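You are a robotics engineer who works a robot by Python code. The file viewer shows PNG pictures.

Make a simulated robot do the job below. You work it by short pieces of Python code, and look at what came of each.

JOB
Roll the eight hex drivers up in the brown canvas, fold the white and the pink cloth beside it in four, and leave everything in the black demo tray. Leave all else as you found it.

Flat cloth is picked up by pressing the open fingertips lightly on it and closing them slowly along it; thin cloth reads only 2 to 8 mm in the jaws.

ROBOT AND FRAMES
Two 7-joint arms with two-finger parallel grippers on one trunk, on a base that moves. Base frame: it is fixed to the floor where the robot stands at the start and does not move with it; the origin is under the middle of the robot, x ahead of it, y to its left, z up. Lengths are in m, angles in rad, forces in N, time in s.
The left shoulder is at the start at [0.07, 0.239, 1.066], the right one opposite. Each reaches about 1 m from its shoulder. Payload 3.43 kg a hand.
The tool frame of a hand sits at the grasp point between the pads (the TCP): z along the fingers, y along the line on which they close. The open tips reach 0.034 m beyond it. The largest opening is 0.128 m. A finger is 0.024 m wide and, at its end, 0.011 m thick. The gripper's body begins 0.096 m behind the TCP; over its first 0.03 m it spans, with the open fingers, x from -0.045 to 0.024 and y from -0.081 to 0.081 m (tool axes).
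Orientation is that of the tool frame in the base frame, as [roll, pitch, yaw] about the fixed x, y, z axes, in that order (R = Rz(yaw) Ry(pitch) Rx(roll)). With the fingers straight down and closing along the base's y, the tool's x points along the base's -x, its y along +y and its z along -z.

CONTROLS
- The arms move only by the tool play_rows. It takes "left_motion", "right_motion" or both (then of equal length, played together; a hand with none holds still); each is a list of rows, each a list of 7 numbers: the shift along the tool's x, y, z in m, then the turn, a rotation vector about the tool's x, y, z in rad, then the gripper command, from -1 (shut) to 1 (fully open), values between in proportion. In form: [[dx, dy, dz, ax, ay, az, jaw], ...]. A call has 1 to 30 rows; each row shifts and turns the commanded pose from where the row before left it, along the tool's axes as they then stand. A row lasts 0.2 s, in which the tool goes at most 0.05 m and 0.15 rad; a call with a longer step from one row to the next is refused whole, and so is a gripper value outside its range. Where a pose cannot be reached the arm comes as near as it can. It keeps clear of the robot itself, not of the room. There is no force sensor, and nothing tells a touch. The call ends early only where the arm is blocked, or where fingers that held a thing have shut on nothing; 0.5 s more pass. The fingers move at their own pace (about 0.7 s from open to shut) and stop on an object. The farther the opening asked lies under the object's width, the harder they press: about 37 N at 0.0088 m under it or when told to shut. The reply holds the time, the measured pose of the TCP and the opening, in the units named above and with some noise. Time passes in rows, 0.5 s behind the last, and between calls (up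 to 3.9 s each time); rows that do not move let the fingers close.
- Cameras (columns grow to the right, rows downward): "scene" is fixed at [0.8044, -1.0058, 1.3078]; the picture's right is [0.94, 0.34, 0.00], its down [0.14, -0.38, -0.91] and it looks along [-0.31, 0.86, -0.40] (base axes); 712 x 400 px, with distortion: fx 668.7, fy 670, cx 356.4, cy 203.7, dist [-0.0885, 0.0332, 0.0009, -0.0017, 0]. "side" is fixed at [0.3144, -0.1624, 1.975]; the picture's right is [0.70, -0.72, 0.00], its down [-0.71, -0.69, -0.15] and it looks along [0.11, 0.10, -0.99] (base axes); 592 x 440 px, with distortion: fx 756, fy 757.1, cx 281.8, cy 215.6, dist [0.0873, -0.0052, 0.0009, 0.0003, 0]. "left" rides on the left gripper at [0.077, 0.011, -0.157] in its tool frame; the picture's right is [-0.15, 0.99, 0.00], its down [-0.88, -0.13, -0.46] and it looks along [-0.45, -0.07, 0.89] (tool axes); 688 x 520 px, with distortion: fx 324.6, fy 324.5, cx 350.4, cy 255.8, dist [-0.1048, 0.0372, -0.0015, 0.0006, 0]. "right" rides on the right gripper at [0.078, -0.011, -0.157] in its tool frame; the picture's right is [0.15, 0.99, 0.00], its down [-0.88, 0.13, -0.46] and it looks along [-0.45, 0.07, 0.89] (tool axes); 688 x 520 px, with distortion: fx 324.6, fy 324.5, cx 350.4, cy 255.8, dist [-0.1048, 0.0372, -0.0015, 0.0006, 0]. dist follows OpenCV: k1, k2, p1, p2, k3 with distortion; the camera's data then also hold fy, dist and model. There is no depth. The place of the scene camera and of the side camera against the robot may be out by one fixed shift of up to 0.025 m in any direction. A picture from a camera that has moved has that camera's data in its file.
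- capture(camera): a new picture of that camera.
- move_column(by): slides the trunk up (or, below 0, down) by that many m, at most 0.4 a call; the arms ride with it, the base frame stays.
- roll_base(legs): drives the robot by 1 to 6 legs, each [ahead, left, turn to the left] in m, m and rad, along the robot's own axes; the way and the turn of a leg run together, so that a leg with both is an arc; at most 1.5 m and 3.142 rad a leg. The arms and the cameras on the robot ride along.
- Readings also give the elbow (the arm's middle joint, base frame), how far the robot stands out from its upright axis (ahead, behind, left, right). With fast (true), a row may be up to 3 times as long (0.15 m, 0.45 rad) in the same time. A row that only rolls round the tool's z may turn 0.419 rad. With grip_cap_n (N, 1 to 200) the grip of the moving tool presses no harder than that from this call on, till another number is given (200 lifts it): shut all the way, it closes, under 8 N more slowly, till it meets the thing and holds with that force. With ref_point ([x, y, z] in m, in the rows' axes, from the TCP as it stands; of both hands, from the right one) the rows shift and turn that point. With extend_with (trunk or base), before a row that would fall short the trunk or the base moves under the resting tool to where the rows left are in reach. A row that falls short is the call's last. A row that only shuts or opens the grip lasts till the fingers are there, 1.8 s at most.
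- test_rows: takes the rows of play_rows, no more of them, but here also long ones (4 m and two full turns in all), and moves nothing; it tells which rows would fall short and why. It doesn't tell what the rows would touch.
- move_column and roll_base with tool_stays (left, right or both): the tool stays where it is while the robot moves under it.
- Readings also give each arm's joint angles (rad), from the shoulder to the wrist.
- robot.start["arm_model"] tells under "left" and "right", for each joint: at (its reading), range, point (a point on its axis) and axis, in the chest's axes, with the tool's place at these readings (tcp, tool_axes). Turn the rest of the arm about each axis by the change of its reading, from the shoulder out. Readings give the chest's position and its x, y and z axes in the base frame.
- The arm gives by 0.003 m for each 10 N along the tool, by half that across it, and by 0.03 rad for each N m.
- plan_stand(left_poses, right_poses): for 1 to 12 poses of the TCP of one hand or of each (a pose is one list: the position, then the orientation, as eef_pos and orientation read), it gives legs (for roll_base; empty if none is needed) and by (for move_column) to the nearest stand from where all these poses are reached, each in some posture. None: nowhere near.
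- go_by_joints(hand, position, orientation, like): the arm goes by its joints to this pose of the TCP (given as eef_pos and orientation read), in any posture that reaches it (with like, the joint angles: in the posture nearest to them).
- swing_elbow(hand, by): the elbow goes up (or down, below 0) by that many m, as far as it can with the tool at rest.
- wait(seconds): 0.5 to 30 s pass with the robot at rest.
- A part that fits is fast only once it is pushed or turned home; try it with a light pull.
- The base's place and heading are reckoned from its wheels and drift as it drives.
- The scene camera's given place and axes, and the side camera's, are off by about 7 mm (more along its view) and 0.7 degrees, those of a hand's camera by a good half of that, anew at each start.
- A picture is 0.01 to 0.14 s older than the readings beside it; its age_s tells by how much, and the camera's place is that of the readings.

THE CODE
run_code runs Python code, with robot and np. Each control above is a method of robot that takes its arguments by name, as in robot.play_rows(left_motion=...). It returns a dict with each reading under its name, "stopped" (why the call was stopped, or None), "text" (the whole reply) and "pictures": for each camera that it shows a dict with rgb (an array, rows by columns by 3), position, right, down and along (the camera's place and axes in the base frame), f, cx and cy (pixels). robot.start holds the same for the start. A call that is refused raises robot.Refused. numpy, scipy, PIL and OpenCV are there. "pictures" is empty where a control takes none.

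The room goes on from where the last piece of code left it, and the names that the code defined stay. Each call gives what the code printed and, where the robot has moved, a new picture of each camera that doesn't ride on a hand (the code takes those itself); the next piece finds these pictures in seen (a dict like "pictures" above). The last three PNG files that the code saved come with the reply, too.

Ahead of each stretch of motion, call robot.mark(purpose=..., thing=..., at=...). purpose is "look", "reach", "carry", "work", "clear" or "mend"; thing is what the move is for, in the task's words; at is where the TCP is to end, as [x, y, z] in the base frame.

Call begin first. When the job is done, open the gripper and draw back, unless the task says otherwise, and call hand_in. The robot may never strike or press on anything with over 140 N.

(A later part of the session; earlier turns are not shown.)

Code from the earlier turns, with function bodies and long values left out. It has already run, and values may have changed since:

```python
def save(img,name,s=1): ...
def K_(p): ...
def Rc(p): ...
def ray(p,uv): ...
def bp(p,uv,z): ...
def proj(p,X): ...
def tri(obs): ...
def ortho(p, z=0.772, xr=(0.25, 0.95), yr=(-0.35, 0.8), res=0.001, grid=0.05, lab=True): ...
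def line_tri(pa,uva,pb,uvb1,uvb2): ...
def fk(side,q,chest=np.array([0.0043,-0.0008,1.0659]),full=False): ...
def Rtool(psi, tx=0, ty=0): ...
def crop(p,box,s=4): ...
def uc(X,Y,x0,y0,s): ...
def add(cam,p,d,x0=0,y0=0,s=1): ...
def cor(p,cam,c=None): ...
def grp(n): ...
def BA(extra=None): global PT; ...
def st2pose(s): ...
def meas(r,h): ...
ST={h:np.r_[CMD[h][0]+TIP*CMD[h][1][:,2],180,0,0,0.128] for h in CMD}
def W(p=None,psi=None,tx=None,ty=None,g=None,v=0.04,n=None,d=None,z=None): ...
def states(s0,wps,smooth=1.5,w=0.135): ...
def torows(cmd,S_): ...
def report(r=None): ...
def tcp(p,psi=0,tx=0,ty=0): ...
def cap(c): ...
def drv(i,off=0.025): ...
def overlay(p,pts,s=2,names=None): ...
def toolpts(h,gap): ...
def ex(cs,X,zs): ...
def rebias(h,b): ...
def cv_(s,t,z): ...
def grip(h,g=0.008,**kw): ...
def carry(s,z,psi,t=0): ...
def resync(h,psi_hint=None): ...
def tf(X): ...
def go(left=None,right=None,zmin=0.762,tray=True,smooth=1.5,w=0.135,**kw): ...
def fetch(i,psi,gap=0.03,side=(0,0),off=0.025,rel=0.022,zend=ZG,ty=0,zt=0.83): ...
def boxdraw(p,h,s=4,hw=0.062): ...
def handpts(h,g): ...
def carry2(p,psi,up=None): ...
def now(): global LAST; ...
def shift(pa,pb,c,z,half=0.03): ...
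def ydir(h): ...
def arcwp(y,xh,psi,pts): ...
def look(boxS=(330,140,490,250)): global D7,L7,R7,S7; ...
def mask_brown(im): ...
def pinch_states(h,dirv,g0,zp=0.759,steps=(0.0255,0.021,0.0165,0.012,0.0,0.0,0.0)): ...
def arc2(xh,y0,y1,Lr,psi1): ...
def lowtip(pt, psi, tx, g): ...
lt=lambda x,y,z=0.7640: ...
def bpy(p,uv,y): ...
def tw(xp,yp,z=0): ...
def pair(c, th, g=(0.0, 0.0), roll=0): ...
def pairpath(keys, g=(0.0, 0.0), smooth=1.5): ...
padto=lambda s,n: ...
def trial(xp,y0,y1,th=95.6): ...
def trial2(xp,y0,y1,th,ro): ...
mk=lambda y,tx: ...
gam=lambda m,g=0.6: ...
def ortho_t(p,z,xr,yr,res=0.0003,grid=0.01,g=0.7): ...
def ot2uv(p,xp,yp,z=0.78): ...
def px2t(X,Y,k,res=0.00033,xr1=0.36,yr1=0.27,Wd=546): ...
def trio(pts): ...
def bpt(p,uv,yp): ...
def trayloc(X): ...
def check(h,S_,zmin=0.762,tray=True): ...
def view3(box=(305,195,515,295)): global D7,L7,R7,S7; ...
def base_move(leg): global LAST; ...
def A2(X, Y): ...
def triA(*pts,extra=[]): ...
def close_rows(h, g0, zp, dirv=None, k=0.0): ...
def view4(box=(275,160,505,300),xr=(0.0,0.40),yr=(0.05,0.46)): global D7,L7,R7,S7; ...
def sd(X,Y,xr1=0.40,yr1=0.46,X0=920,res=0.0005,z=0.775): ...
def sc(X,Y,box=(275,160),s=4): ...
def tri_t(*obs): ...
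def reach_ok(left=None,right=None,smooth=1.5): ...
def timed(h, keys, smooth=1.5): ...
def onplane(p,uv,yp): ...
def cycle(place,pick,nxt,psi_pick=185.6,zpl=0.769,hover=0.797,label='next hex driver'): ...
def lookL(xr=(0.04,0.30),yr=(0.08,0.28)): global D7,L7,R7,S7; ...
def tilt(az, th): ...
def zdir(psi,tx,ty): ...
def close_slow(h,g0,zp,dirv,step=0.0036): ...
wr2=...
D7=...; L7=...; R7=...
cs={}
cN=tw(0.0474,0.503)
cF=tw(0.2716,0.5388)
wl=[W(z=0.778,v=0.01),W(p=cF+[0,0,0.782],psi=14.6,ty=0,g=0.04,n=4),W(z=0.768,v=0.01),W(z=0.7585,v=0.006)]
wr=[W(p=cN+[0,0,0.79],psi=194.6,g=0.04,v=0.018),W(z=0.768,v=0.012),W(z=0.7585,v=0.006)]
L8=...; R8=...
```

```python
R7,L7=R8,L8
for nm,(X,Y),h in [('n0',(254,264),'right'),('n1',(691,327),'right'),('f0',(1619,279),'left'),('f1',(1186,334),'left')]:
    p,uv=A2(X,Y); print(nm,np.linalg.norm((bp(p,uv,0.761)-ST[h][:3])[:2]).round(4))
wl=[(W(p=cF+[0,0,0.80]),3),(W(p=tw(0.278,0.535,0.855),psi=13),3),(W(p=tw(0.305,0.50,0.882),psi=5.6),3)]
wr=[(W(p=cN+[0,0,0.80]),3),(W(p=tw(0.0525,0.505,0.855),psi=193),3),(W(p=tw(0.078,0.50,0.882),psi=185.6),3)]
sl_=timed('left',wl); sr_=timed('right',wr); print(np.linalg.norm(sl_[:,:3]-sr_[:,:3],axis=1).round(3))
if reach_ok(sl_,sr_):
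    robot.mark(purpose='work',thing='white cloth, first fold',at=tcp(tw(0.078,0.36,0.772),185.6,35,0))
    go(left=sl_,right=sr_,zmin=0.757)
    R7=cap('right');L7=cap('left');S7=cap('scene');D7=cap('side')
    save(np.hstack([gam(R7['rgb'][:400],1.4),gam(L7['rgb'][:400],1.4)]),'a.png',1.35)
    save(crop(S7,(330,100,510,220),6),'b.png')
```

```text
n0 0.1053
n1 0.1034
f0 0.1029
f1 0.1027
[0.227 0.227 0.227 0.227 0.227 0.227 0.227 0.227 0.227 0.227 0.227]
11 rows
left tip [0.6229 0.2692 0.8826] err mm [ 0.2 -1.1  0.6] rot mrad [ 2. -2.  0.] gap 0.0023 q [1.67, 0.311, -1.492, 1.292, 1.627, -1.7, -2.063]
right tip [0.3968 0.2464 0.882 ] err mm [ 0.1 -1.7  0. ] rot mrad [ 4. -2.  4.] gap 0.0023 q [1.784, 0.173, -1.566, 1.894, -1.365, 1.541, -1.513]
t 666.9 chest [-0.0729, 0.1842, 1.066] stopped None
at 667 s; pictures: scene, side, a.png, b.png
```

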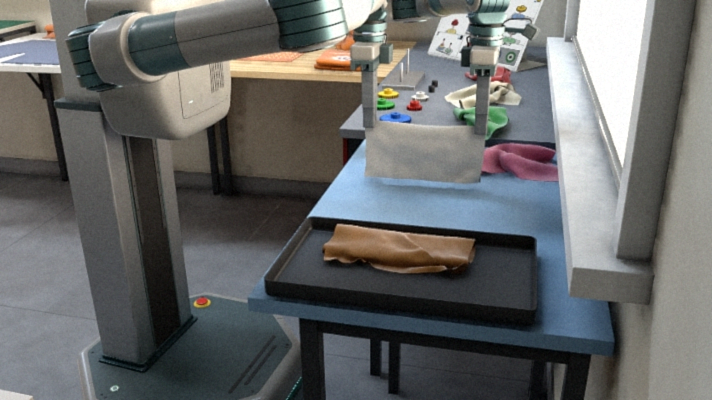

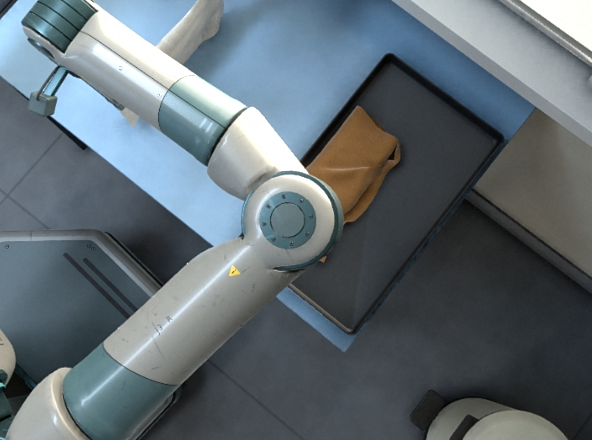

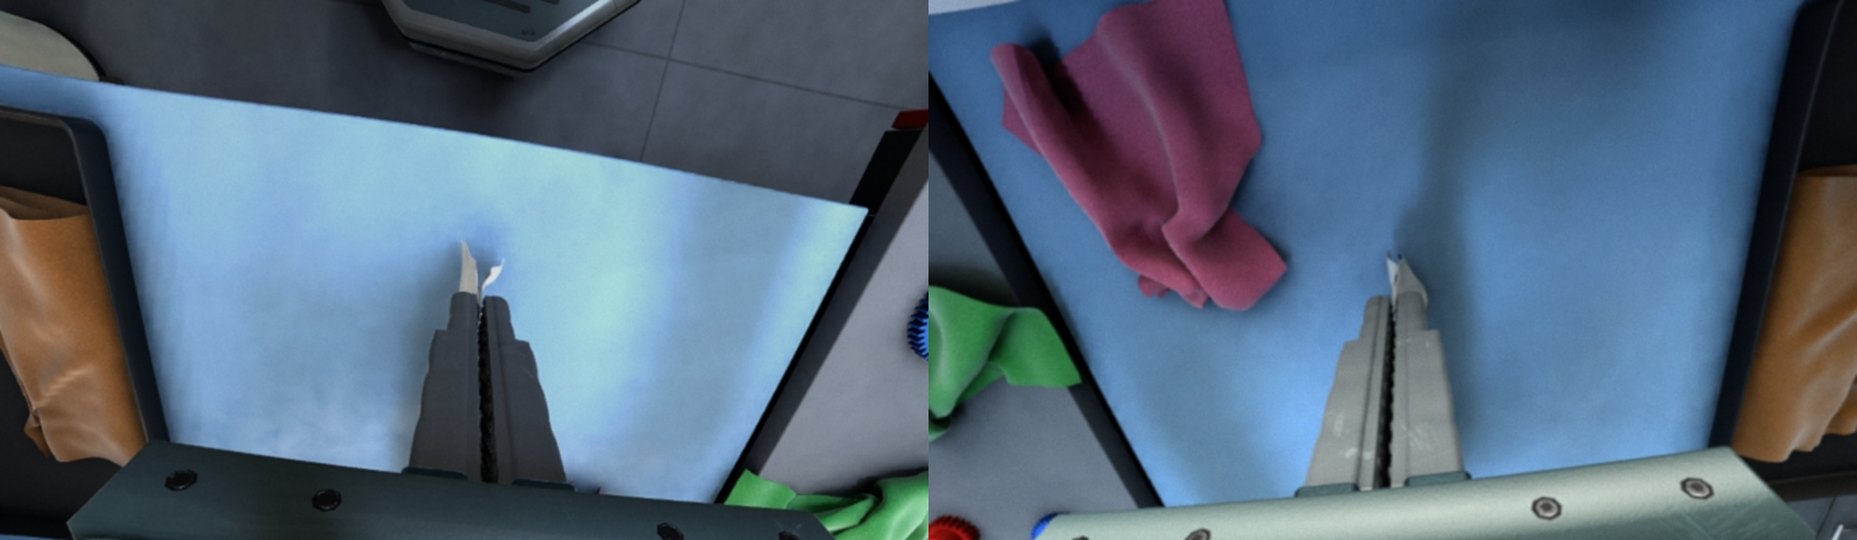

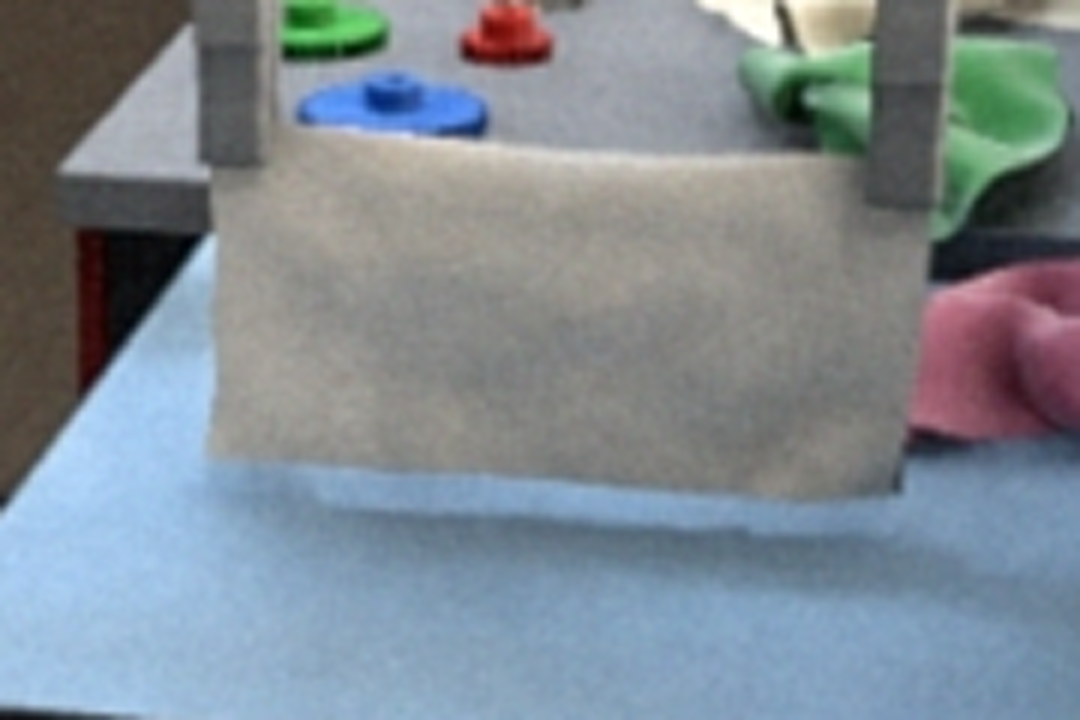

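```python
def keys(xp,K): return [(W(p=tw(xp,y,z),tx=t),n) for y,z,t,n in K]
K=[(0.487,0.864,4,1.5),(0.445,0.85,14,3),(0.395,0.812,28,3),(0.355,0.775,40,3.5)]
sl_=timed('left',keys(0.305,K)); sr_=timed('right',keys(0.078,K))
if reach_ok(sl_,sr_):
    go(left=sl_,right=sr_,zmin=0.757)
    R8=cap('right');L8=cap('left');S8=cap('scene')
    save(np.hstack([gam(R8['rgb'][:400],1.4),gam(L8['rgb'][:400],1.4)]),'a.png',1.35)
    save(crop(S8,(320,130,500,230),6),'b.png')
```

```text
13 rows left hand would fall short: row 10, 11, 12, 13 (row 10: joint 2 at its end (1 is at the shoulder); short by 0.006 m and 0.017 rad; no clear posture reaches the last pose from here; it does with the base 0.0 m ahead and -0.2 to the left; with extend_with the robot looks for a place from which the rows are in reach)
at 667 s; pictures: scene, side
```

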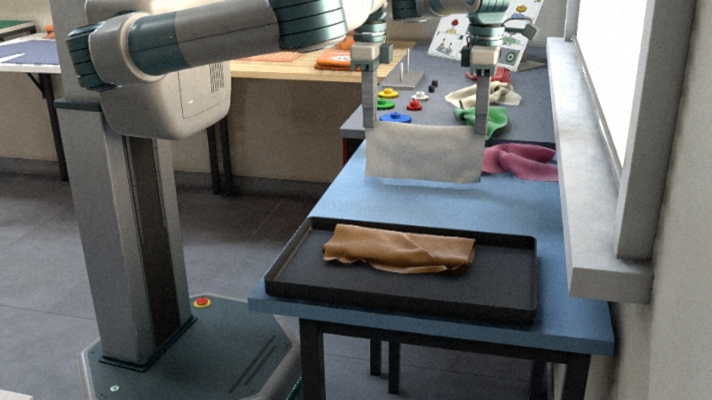

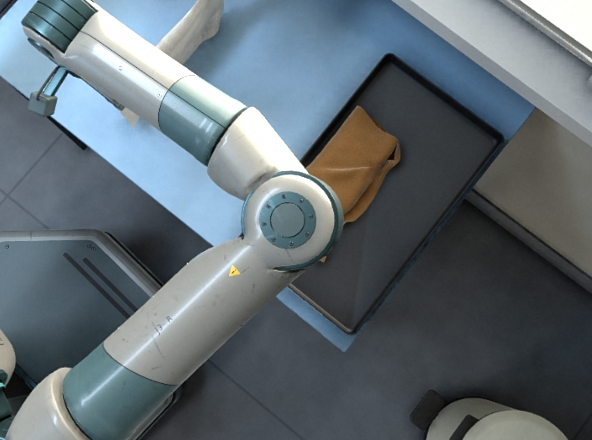

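```python
ok=False
for tmax in(28,24,20,16):
    K=[(0.491,0.864,2,1.5),(0.458,0.85,tmax*0.35,3),(0.414,0.812,tmax*0.7,3),(0.377,0.774,tmax,3.5)]
    sl_=timed('left',keys(0.305,K)); sr_=timed('right',keys(0.078,K))
    el=np.r_[tw(0.305,0.352,0.785),5.6,tmax*0.6,0,0.02]
    if reach_ok(np.vstack([sl_,el]),sr_): ok=True; break
print(tmax,ok)
if ok:
    go(left=sl_,right=sr_,zmin=0.757)
    R8=cap('right');L8=cap('left');S8=cap('scene')
    save(np.hstack([gam(R8['rgb'][:400],1.4),gam(L8['rgb'][:400],1.4)]),'a.png',1.35)
    save(crop(S8,(320,130,500,230),6),'b.png')
```

```text
28 True
13 rows
left tip [0.6364 0.1446 0.7741] err mm [ 1.7 -3.3 -0. ] rot mrad [ 4. -6.  3.] gap 0.0023 q [1.541, -0.37, -1.765, 0.466, 1.381, -1.817, -2.241]
right tip [0.4089 0.1248 0.7737] err mm [ 0.2 -0.8 -0.3] rot mrad [-1. -3.  1.] gap 0.002 q [1.431, 0.773, -1.545, 2.19, -1.625, 1.089, -1.834]
t 671.0 chest [-0.0732, 0.1818, 1.064] stopped None
at 671 s; pictures: scene, side, a.png, b.png
```

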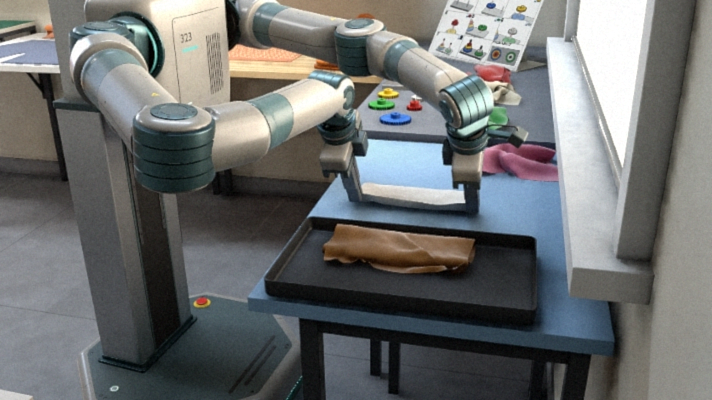

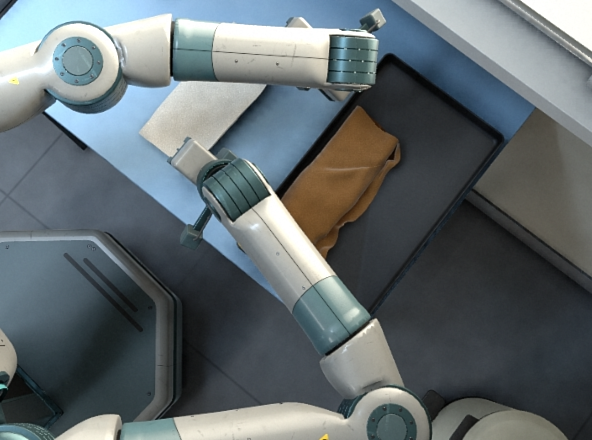

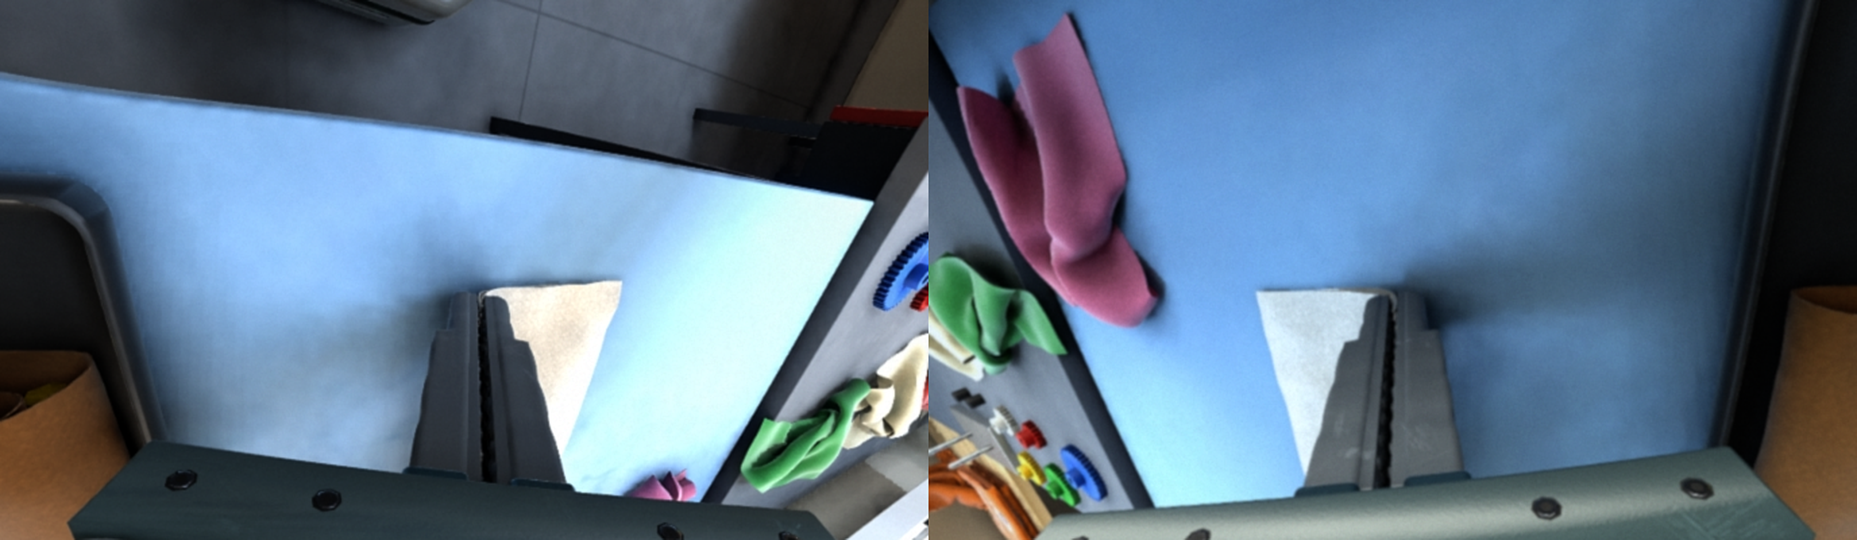

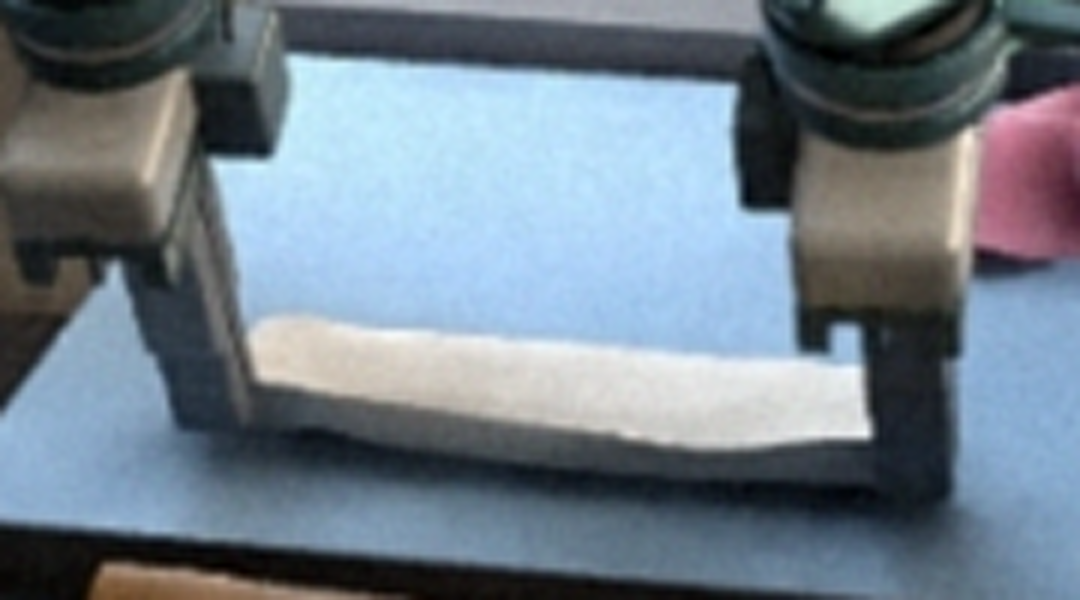

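```python
robot.mark(purpose='clear',thing='white cloth, first fold',at=tcp(tw(0.19,0.42,0.83),95.6))
wl=[W(p=tw(0.305,0.375,0.777),tx=26,g=0.02,n=2),W(p=tw(0.305,0.352,0.783),tx=15,n=3),W(p=tw(0.305,0.355,0.815),tx=8,n=2),W(p=tw(0.30,0.45,0.85),tx=0,psi=30,g=0.03),W(p=tw(0.27,0.66,0.87),psi=80)]
wr=[W(p=tw(0.078,0.375,0.777),tx=26,g=0.02,n=2),W(p=tw(0.078,0.352,0.783),tx=15,n=3),W(p=tw(0.078,0.352,0.815),tx=8,n=2),W(p=tw(0.11,0.36,0.84),psi=160,tx=0,g=0.04),W(p=tw(0.19,0.41,0.835),psi=95.6)]
if reach_ok(wl,wr):
    go(left=wl,right=wr,smooth=1.2)
    R7=cap('right');L7=cap('left');S7=cap('scene');D7=cap('side')
    save(np.hstack([gam(R7['rgb'][:400],1.4),gam(L7['rgb'][:400],1.0)]),'a.png',1.35)
    save(np.hstack([crop(S7,(330,140,500,230),6),ortho_t(R7,0.763,(0.05,0.347),(0.32,0.52),res=0.00055,grid=0.02,g=1.4)[:540]]),'b.png')
```

```text
20 rows
left tip [0.5727 0.4249 0.8711] err mm [ 0.5 -1.2  1.1] rot mrad [ 2. -2.  2.] gap 0.03 q [1.651, 0.679, -1.485, 1.606, 1.632, -1.702, -0.819]
right tip [0.5171 0.1689 0.835 ] err mm [ 0.2 -0.6  0. ] rot mrad [ 2. -1.  0.] gap 0.0389 q [1.716, 0.318, -1.663, 1.674, -1.443, 1.506, -0.312]
t 676.1 chest [-0.073, 0.1845, 1.0663] stopped None
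at 676 s; pictures: scene, side, a.png, b.png
```

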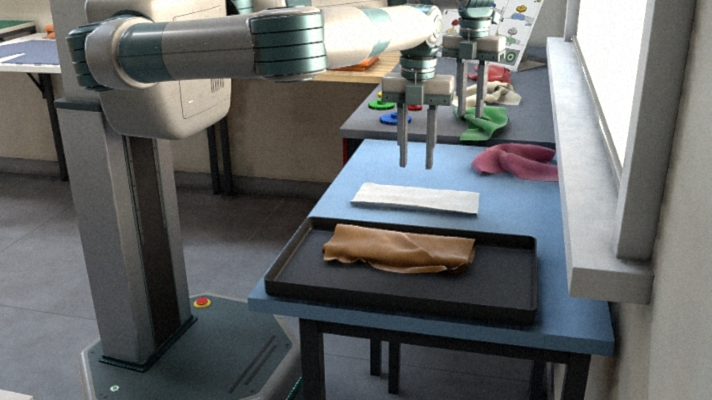

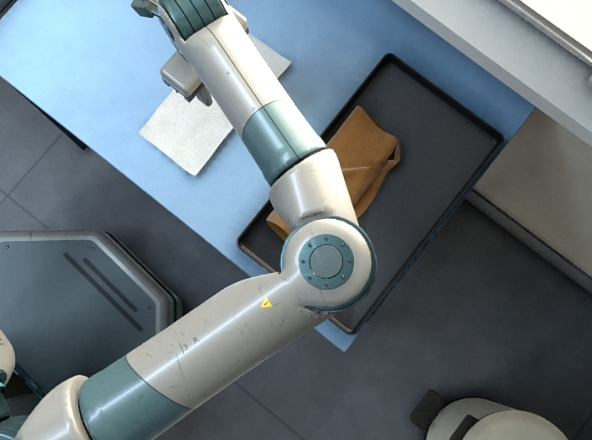

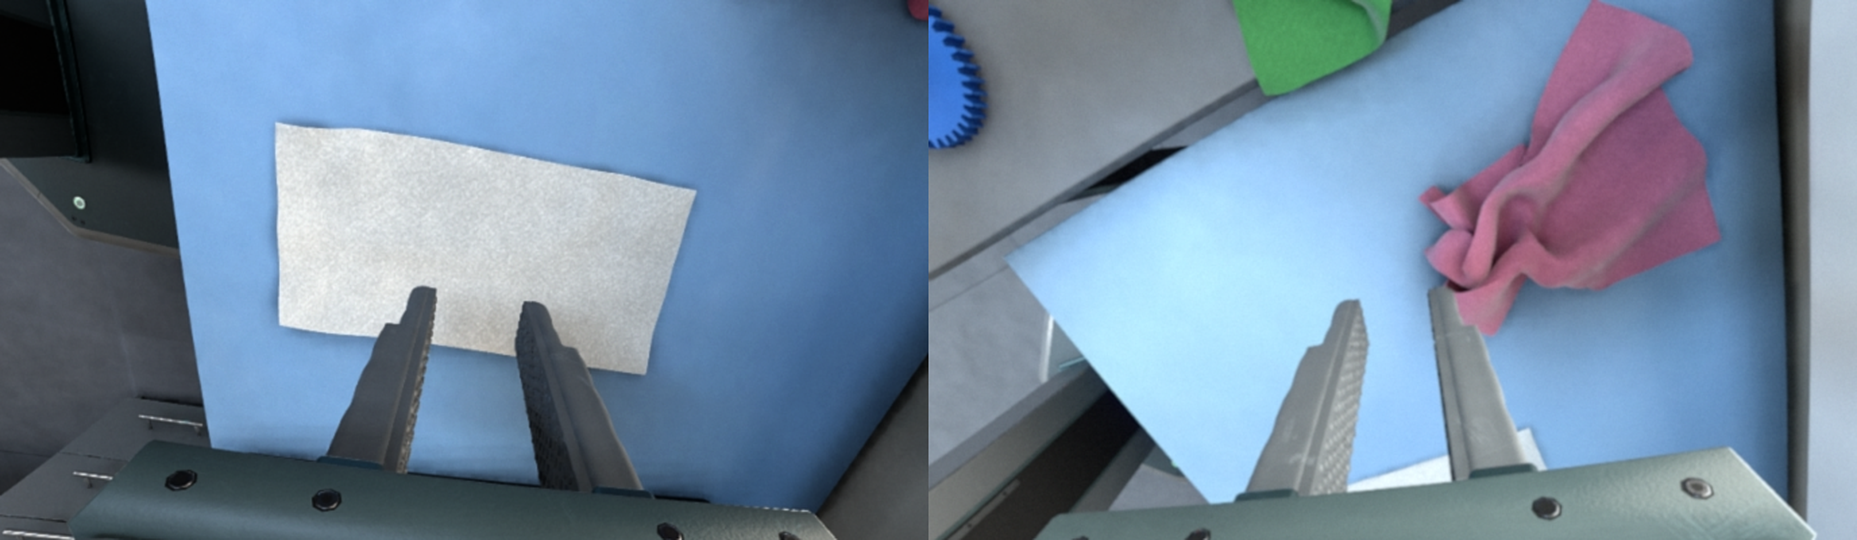

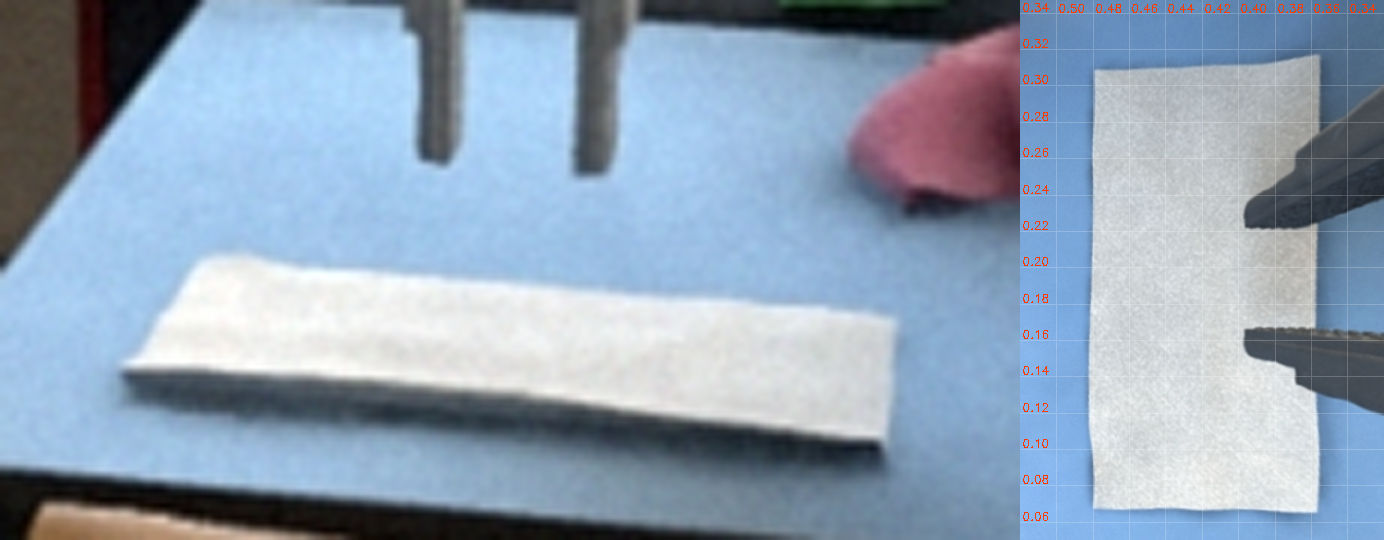

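```python
c=tw(0.189,0.420)
robot.mark(purpose='reach',thing='middle of the white strip',at=tcp(c+[0,0,0.7595],95.6))
go(right=[W(p=c+[0,0,0.785],g=0.044,v=0.02),W(z=0.77,v=0.012),W(z=0.7594,v=0.006)],zmin=0.757,smooth=1)
go(right=close_slow('right',0.044,0.7594,[0,0,0],0.0065),zmin=0.757)
R8=cap('right')
robot.mark(purpose='work',thing='white cloth, second fold',at=tcp(c+[0,0,0.90],95.6))
go(right=[W(z=0.80,v=0.012)],zmin=0.757,smooth=1)
R7=cap('right');S7=cap('scene')
save(np.hstack([gam(R8['rgb'][:400],1.4),gam(R7['rgb'][:400],1.4)]),'a.png',1.35)
save(crop(S7,(330,140,500,230),7),'b.png')
```

```text
7 rows
left tip [0.5723 0.4249 0.8715] err mm [ 0.1 -1.2  1.5] rot mrad [ 2. -2.  2.] gap 0.03 q [1.649, 0.679, -1.485, 1.606, 1.632, -1.702, -0.819]
right tip [0.5151 0.1786 0.7616] err mm [ 0.2 -0.7  2.2] rot mrad [ 2. -1.  0.] gap 0.0419 q [1.625, 0.29, -1.735, 1.665, -1.538, 1.415, -0.291]
t 677.8 chest [-0.0735, 0.1845, 1.0668] stopped None
7 rows
left tip [0.5724 0.4255 0.8712] err mm [ 0.2 -0.6  1.2] rot mrad [ 2. -2.  2.] gap 0.03 q [1.649, 0.679, -1.485, 1.606, 1.632, -1.702, -0.82]
right tip [0.5154 0.1786 0.7616] err mm [ 0.6 -0.7  1.6] rot mrad [2. 2. 1.] gap 0.0083 q [1.623, 0.29, -1.733, 1.662, -1.536, 1.415, -0.297]
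t 685.2 chest [-0.0735, 0.1846, 1.0666] stopped None
5 rows
left tip [0.5726 0.4255 0.8712] err mm [ 0.4 -0.6  1.2] rot mrad [ 2. -2.  2.] gap 0.03 q [1.651, 0.679, -1.485, 1.606, 1.632, -1.702, -0.819]
right tip [0.5151 0.178  0.7999] err mm [ 0.3 -1.2 -0.1] rot mrad [-0.  2.  1.] gap 0.002 q [1.674, 0.295, -1.698, 1.669, -1.484, 1.463, -0.298]
t 686.6 chest [-0.073, 0.1846, 1.0666] stopped None
at 687 s; pictures: scene, side, a.png, b.png
```

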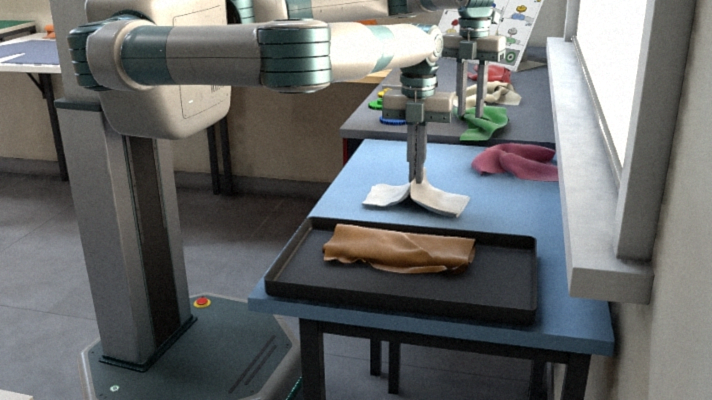

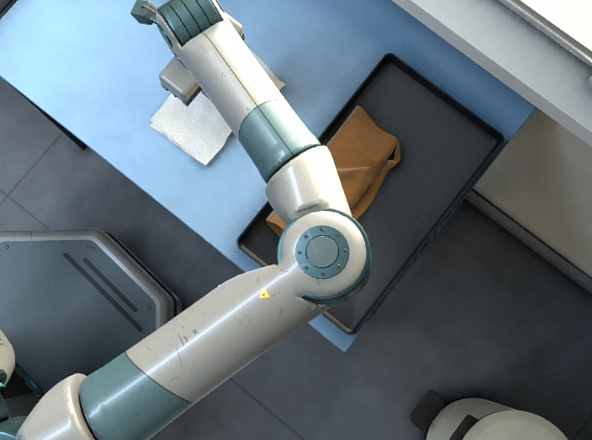

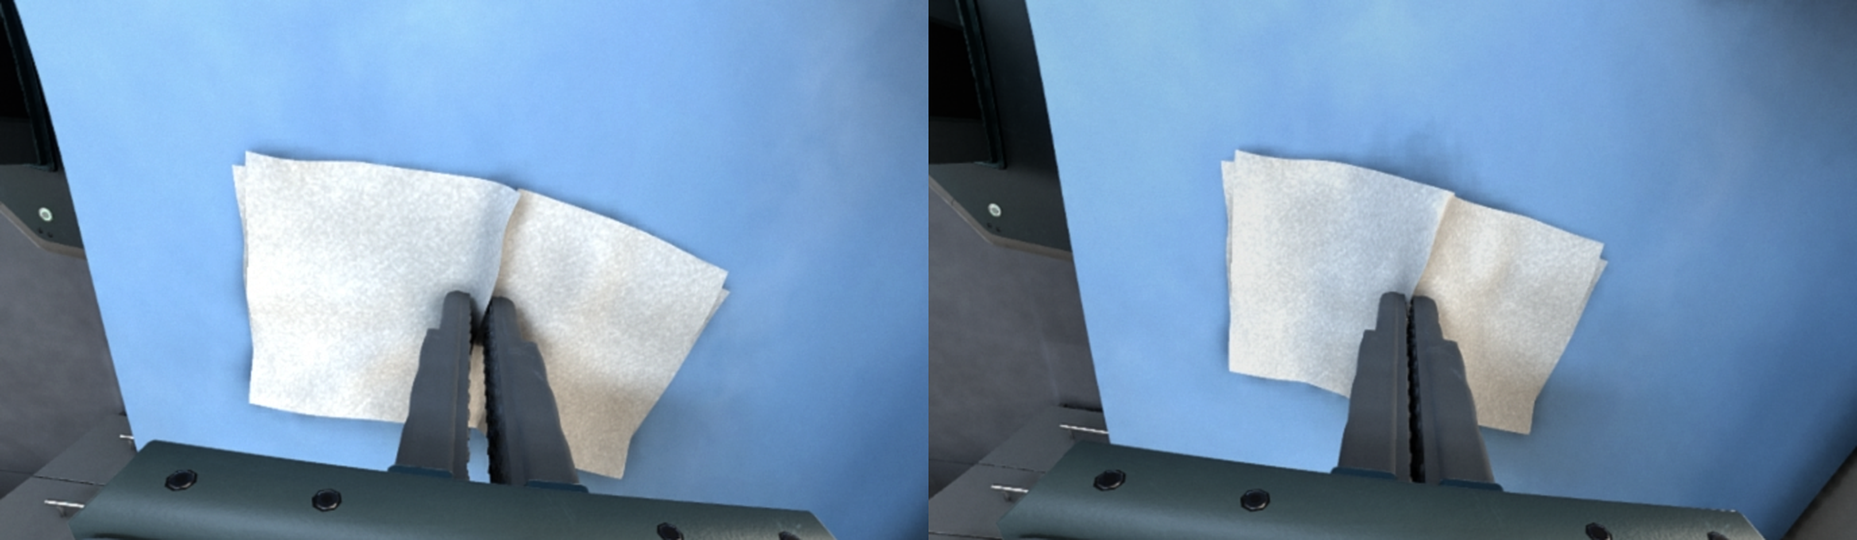

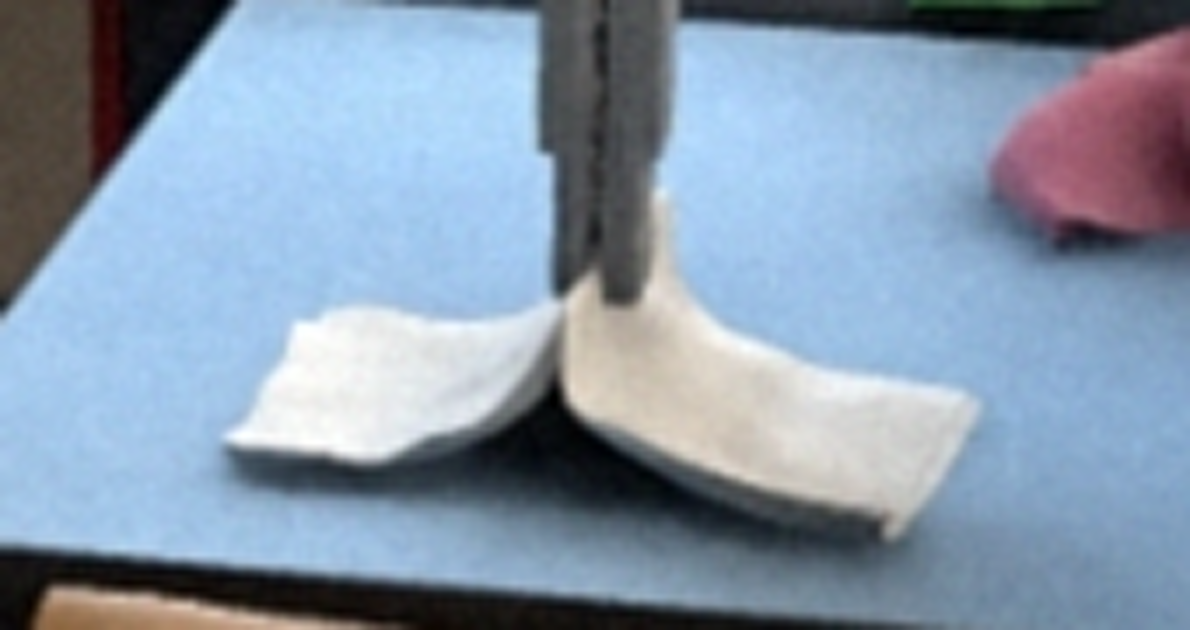

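```python
go(right=[W(z=0.86,v=0.018),W(p=tw(0.185,0.40,0.905),v=0.022)],smooth=1.2)
R7=cap('right');S7=cap('scene');L7=cap('left');D7=cap('side')
save(np.hstack([gam(crop(R7,(200,60,520,360),3),1.4),crop(S7,(360,110,460,210),9)]),'a.png')
```

```text
7 rows
left tip [0.5726 0.4253 0.8711] err mm [ 0.4 -0.8  1.1] rot mrad [ 2. -2.  2.] gap 0.03 q [1.651, 0.679, -1.485, 1.606, 1.632, -1.702, -0.819]
right tip [0.5131 0.1573 0.9052] err mm [ 0.3 -1.6  0.2] rot mrad [-0.  4.  1.] gap 0.002 q [1.817, 0.339, -1.618, 1.665, -1.339, 1.583, -0.339]
t 688.6 chest [-0.073, 0.1844, 1.0665] stopped None
at 690 s; pictures: scene, side, a.png
```

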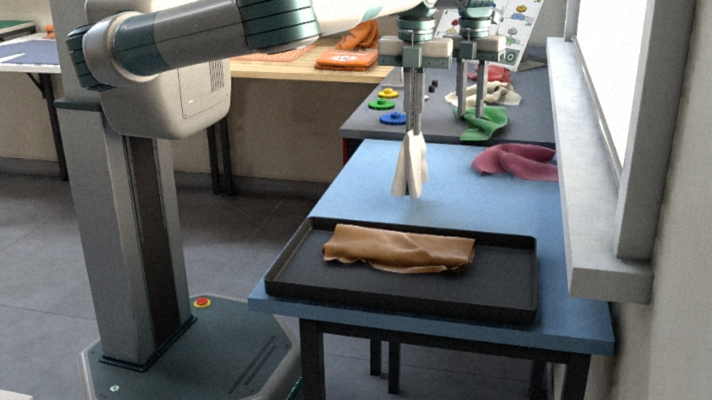

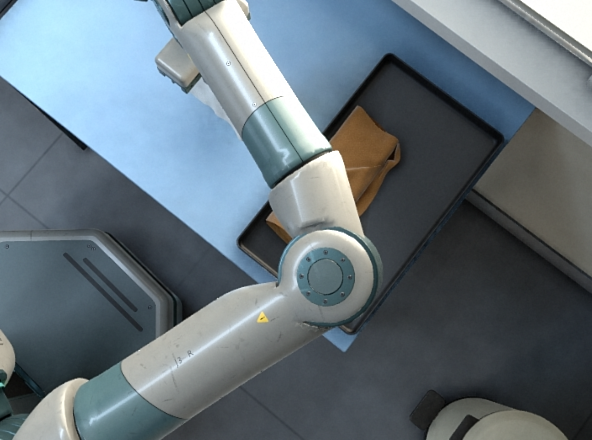

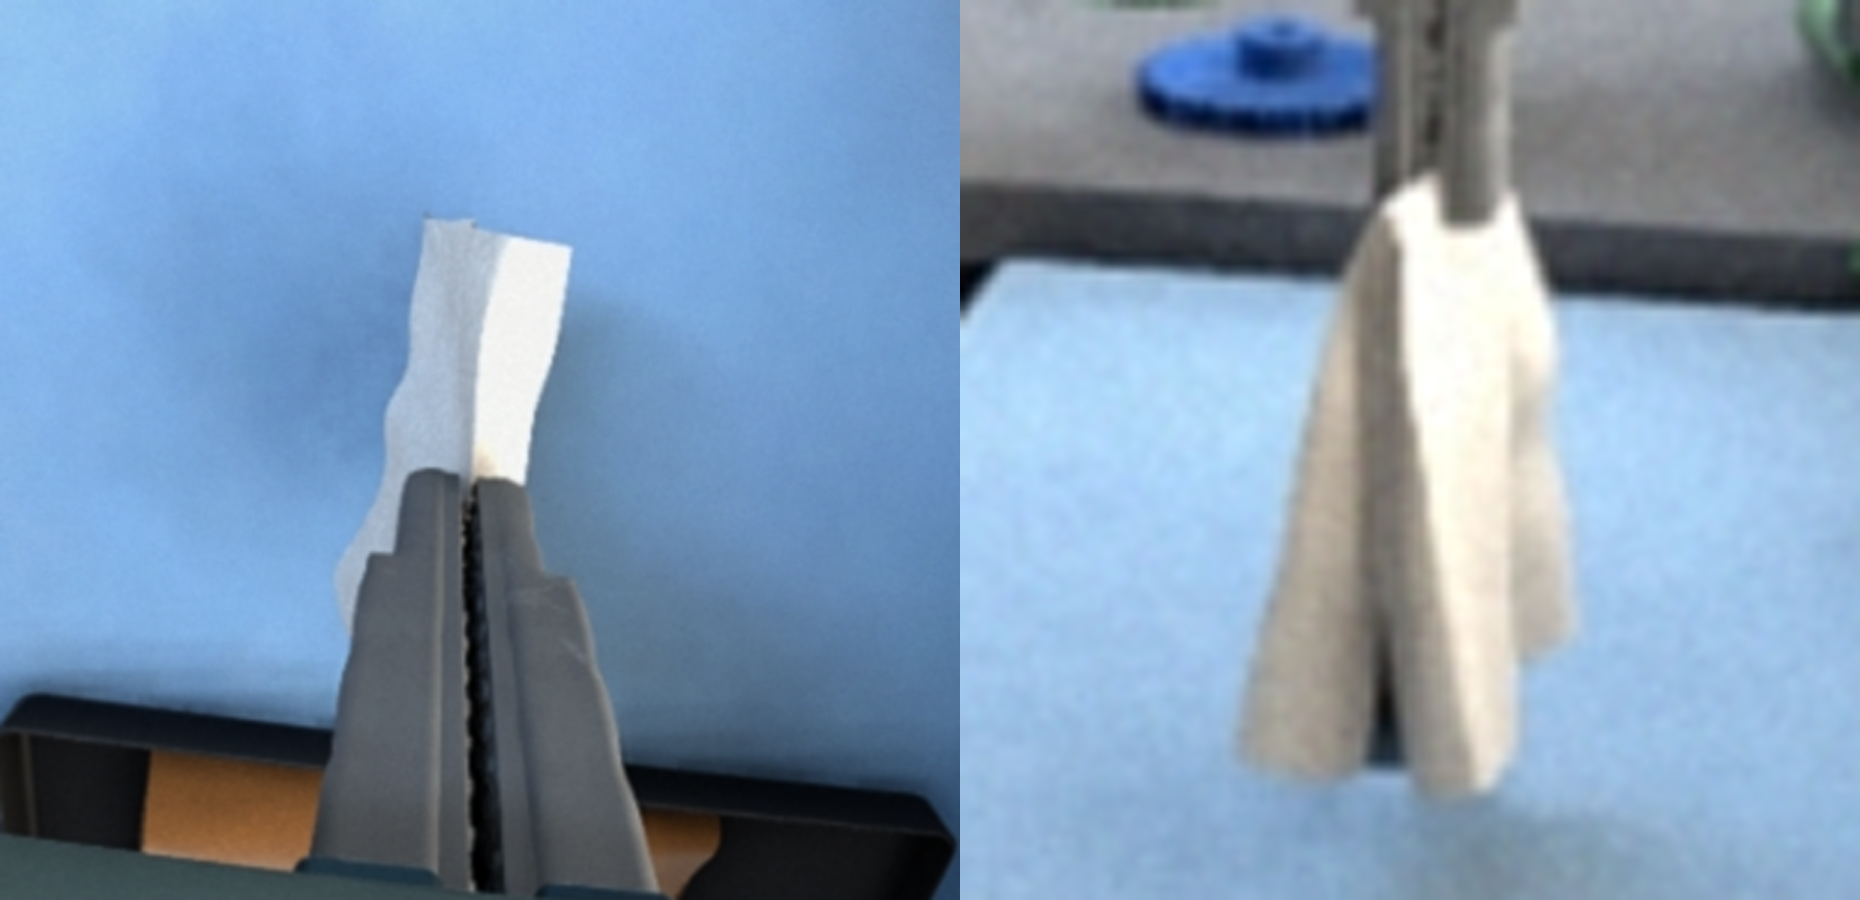

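```python
wr=[W(p=tw(0.165,0.33,0.925),v=0.035),W(p=tw(0.065,0.11,0.928),v=0.035),W(p=tw(0.052,0.076,0.915),v=0.02),W(z=0.892,v=0.012)]
if reach_ok(right=wr+[W(p=tw(0.168,0.076,0.779),ty=35)]):
    robot.mark(purpose='carry',thing='folded white cloth into the black demo tray',at=tcp(tw(0.168,0.076,0.779),95.6,0,35))
    go(right=wr,smooth=2)
    R7=cap('right');S7=cap('scene');D7=cap('side')
    save(np.hstack([gam(crop(R7,(200,60,520,360),3),1.0),gam(crop(S7,(260,200,360,300),9),0.8)]),'a.png')
```

```text
15 rows
left tip [0.5726 0.4241 0.8714] err mm [ 0.4 -2.   1.4] rot mrad [ 4. -2.  2.] gap 0.03 q [1.649, 0.679, -1.485, 1.604, 1.63, -1.702, -0.82]
right tip [ 0.4122 -0.1778  0.8908] err mm [ 0.2 -1.4 -1.2] rot mrad [2. 2. 1.] gap 0.002 q [1.826, 1.161, -1.602, 2.107, -1.381, 1.691, -0.705]
t 693.9 chest [-0.0738, 0.183, 1.0665] stopped None
at 694 s; pictures: scene, side, a.png
```

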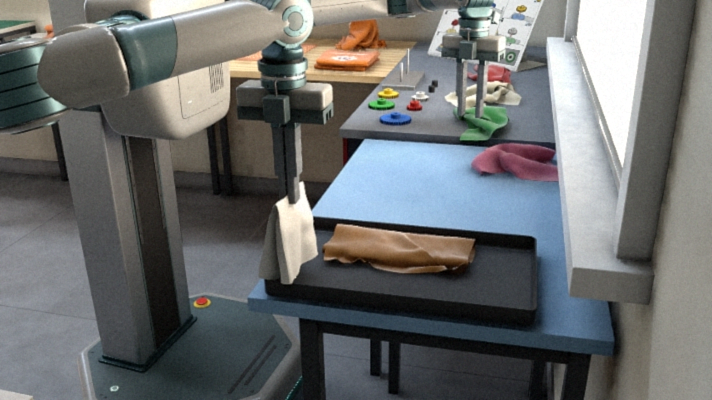

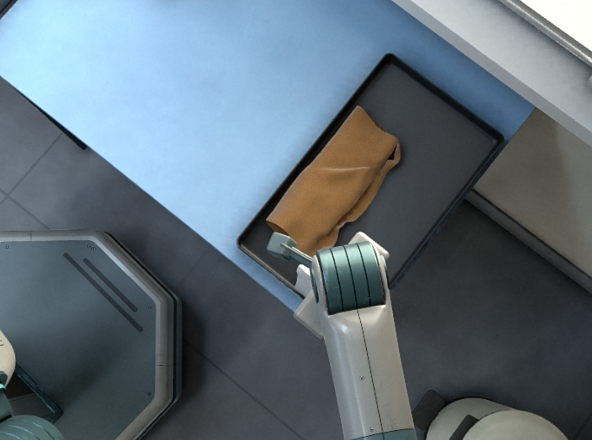

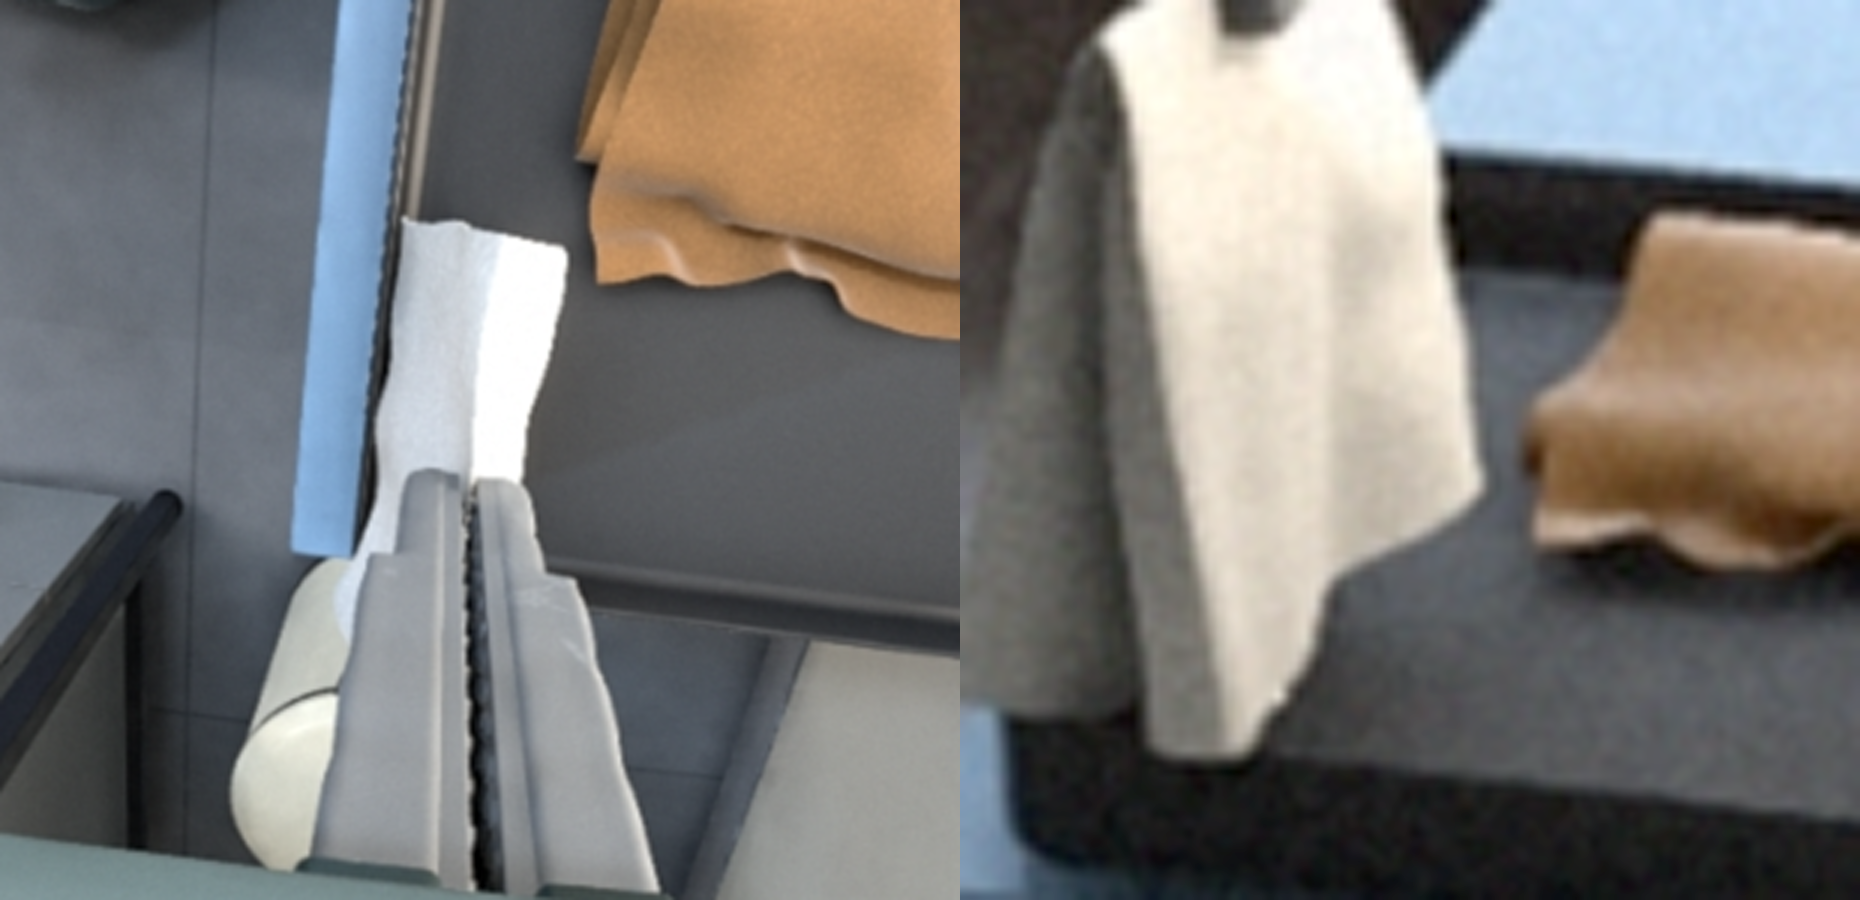

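```python
print('lead open',tri_t((R7,uc(568,248,200,60,3)),(S7,uc(1485-960,490,260,200,9))))
print('trail closed',tri_t((R7,uc(337,610,200,60,3)),(S7,uc(-15,712,260,200,9))))
for z in(0.78,0.785,0.79,0.795): print(z,tf(bp(S7,uc(1200-960,758,260,200,9),z)).round(3),tf(bp(S7,uc(1050-960,715,260,200,9),z)).round(3))
save(np.hstack([gam(crop(S7,(245,180,345,310),7),0.8),np.pad(crop(D7,(260,220,380,350),7),((0,0),(0,0),(0,0)))]),'a.png')
```

```text
lead open (array([0.0753, 0.1222, 0.7783]), [(np.float64(-1.6), np.float64(0.3)), (np.float64(0.9), np.float64(-0.1))])
trail closed (array([ 0.02  , -0.0008,  0.7944]), [(np.float64(-1.6), np.float64(0.4)), (np.float64(1.1), np.float64(0.2))])
0.78 [0.055 0.017 0.78 ] [0.026 0.025 0.78 ]
0.785 [0.058 0.009 0.785] [0.029 0.017 0.785]
0.79 [0.061 0.001 0.79 ] [0.033 0.009 0.79 ]
0.795 [ 0.065 -0.007  0.795] [0.036 0.001 0.795]
at 694 s; pictures: a.png
```

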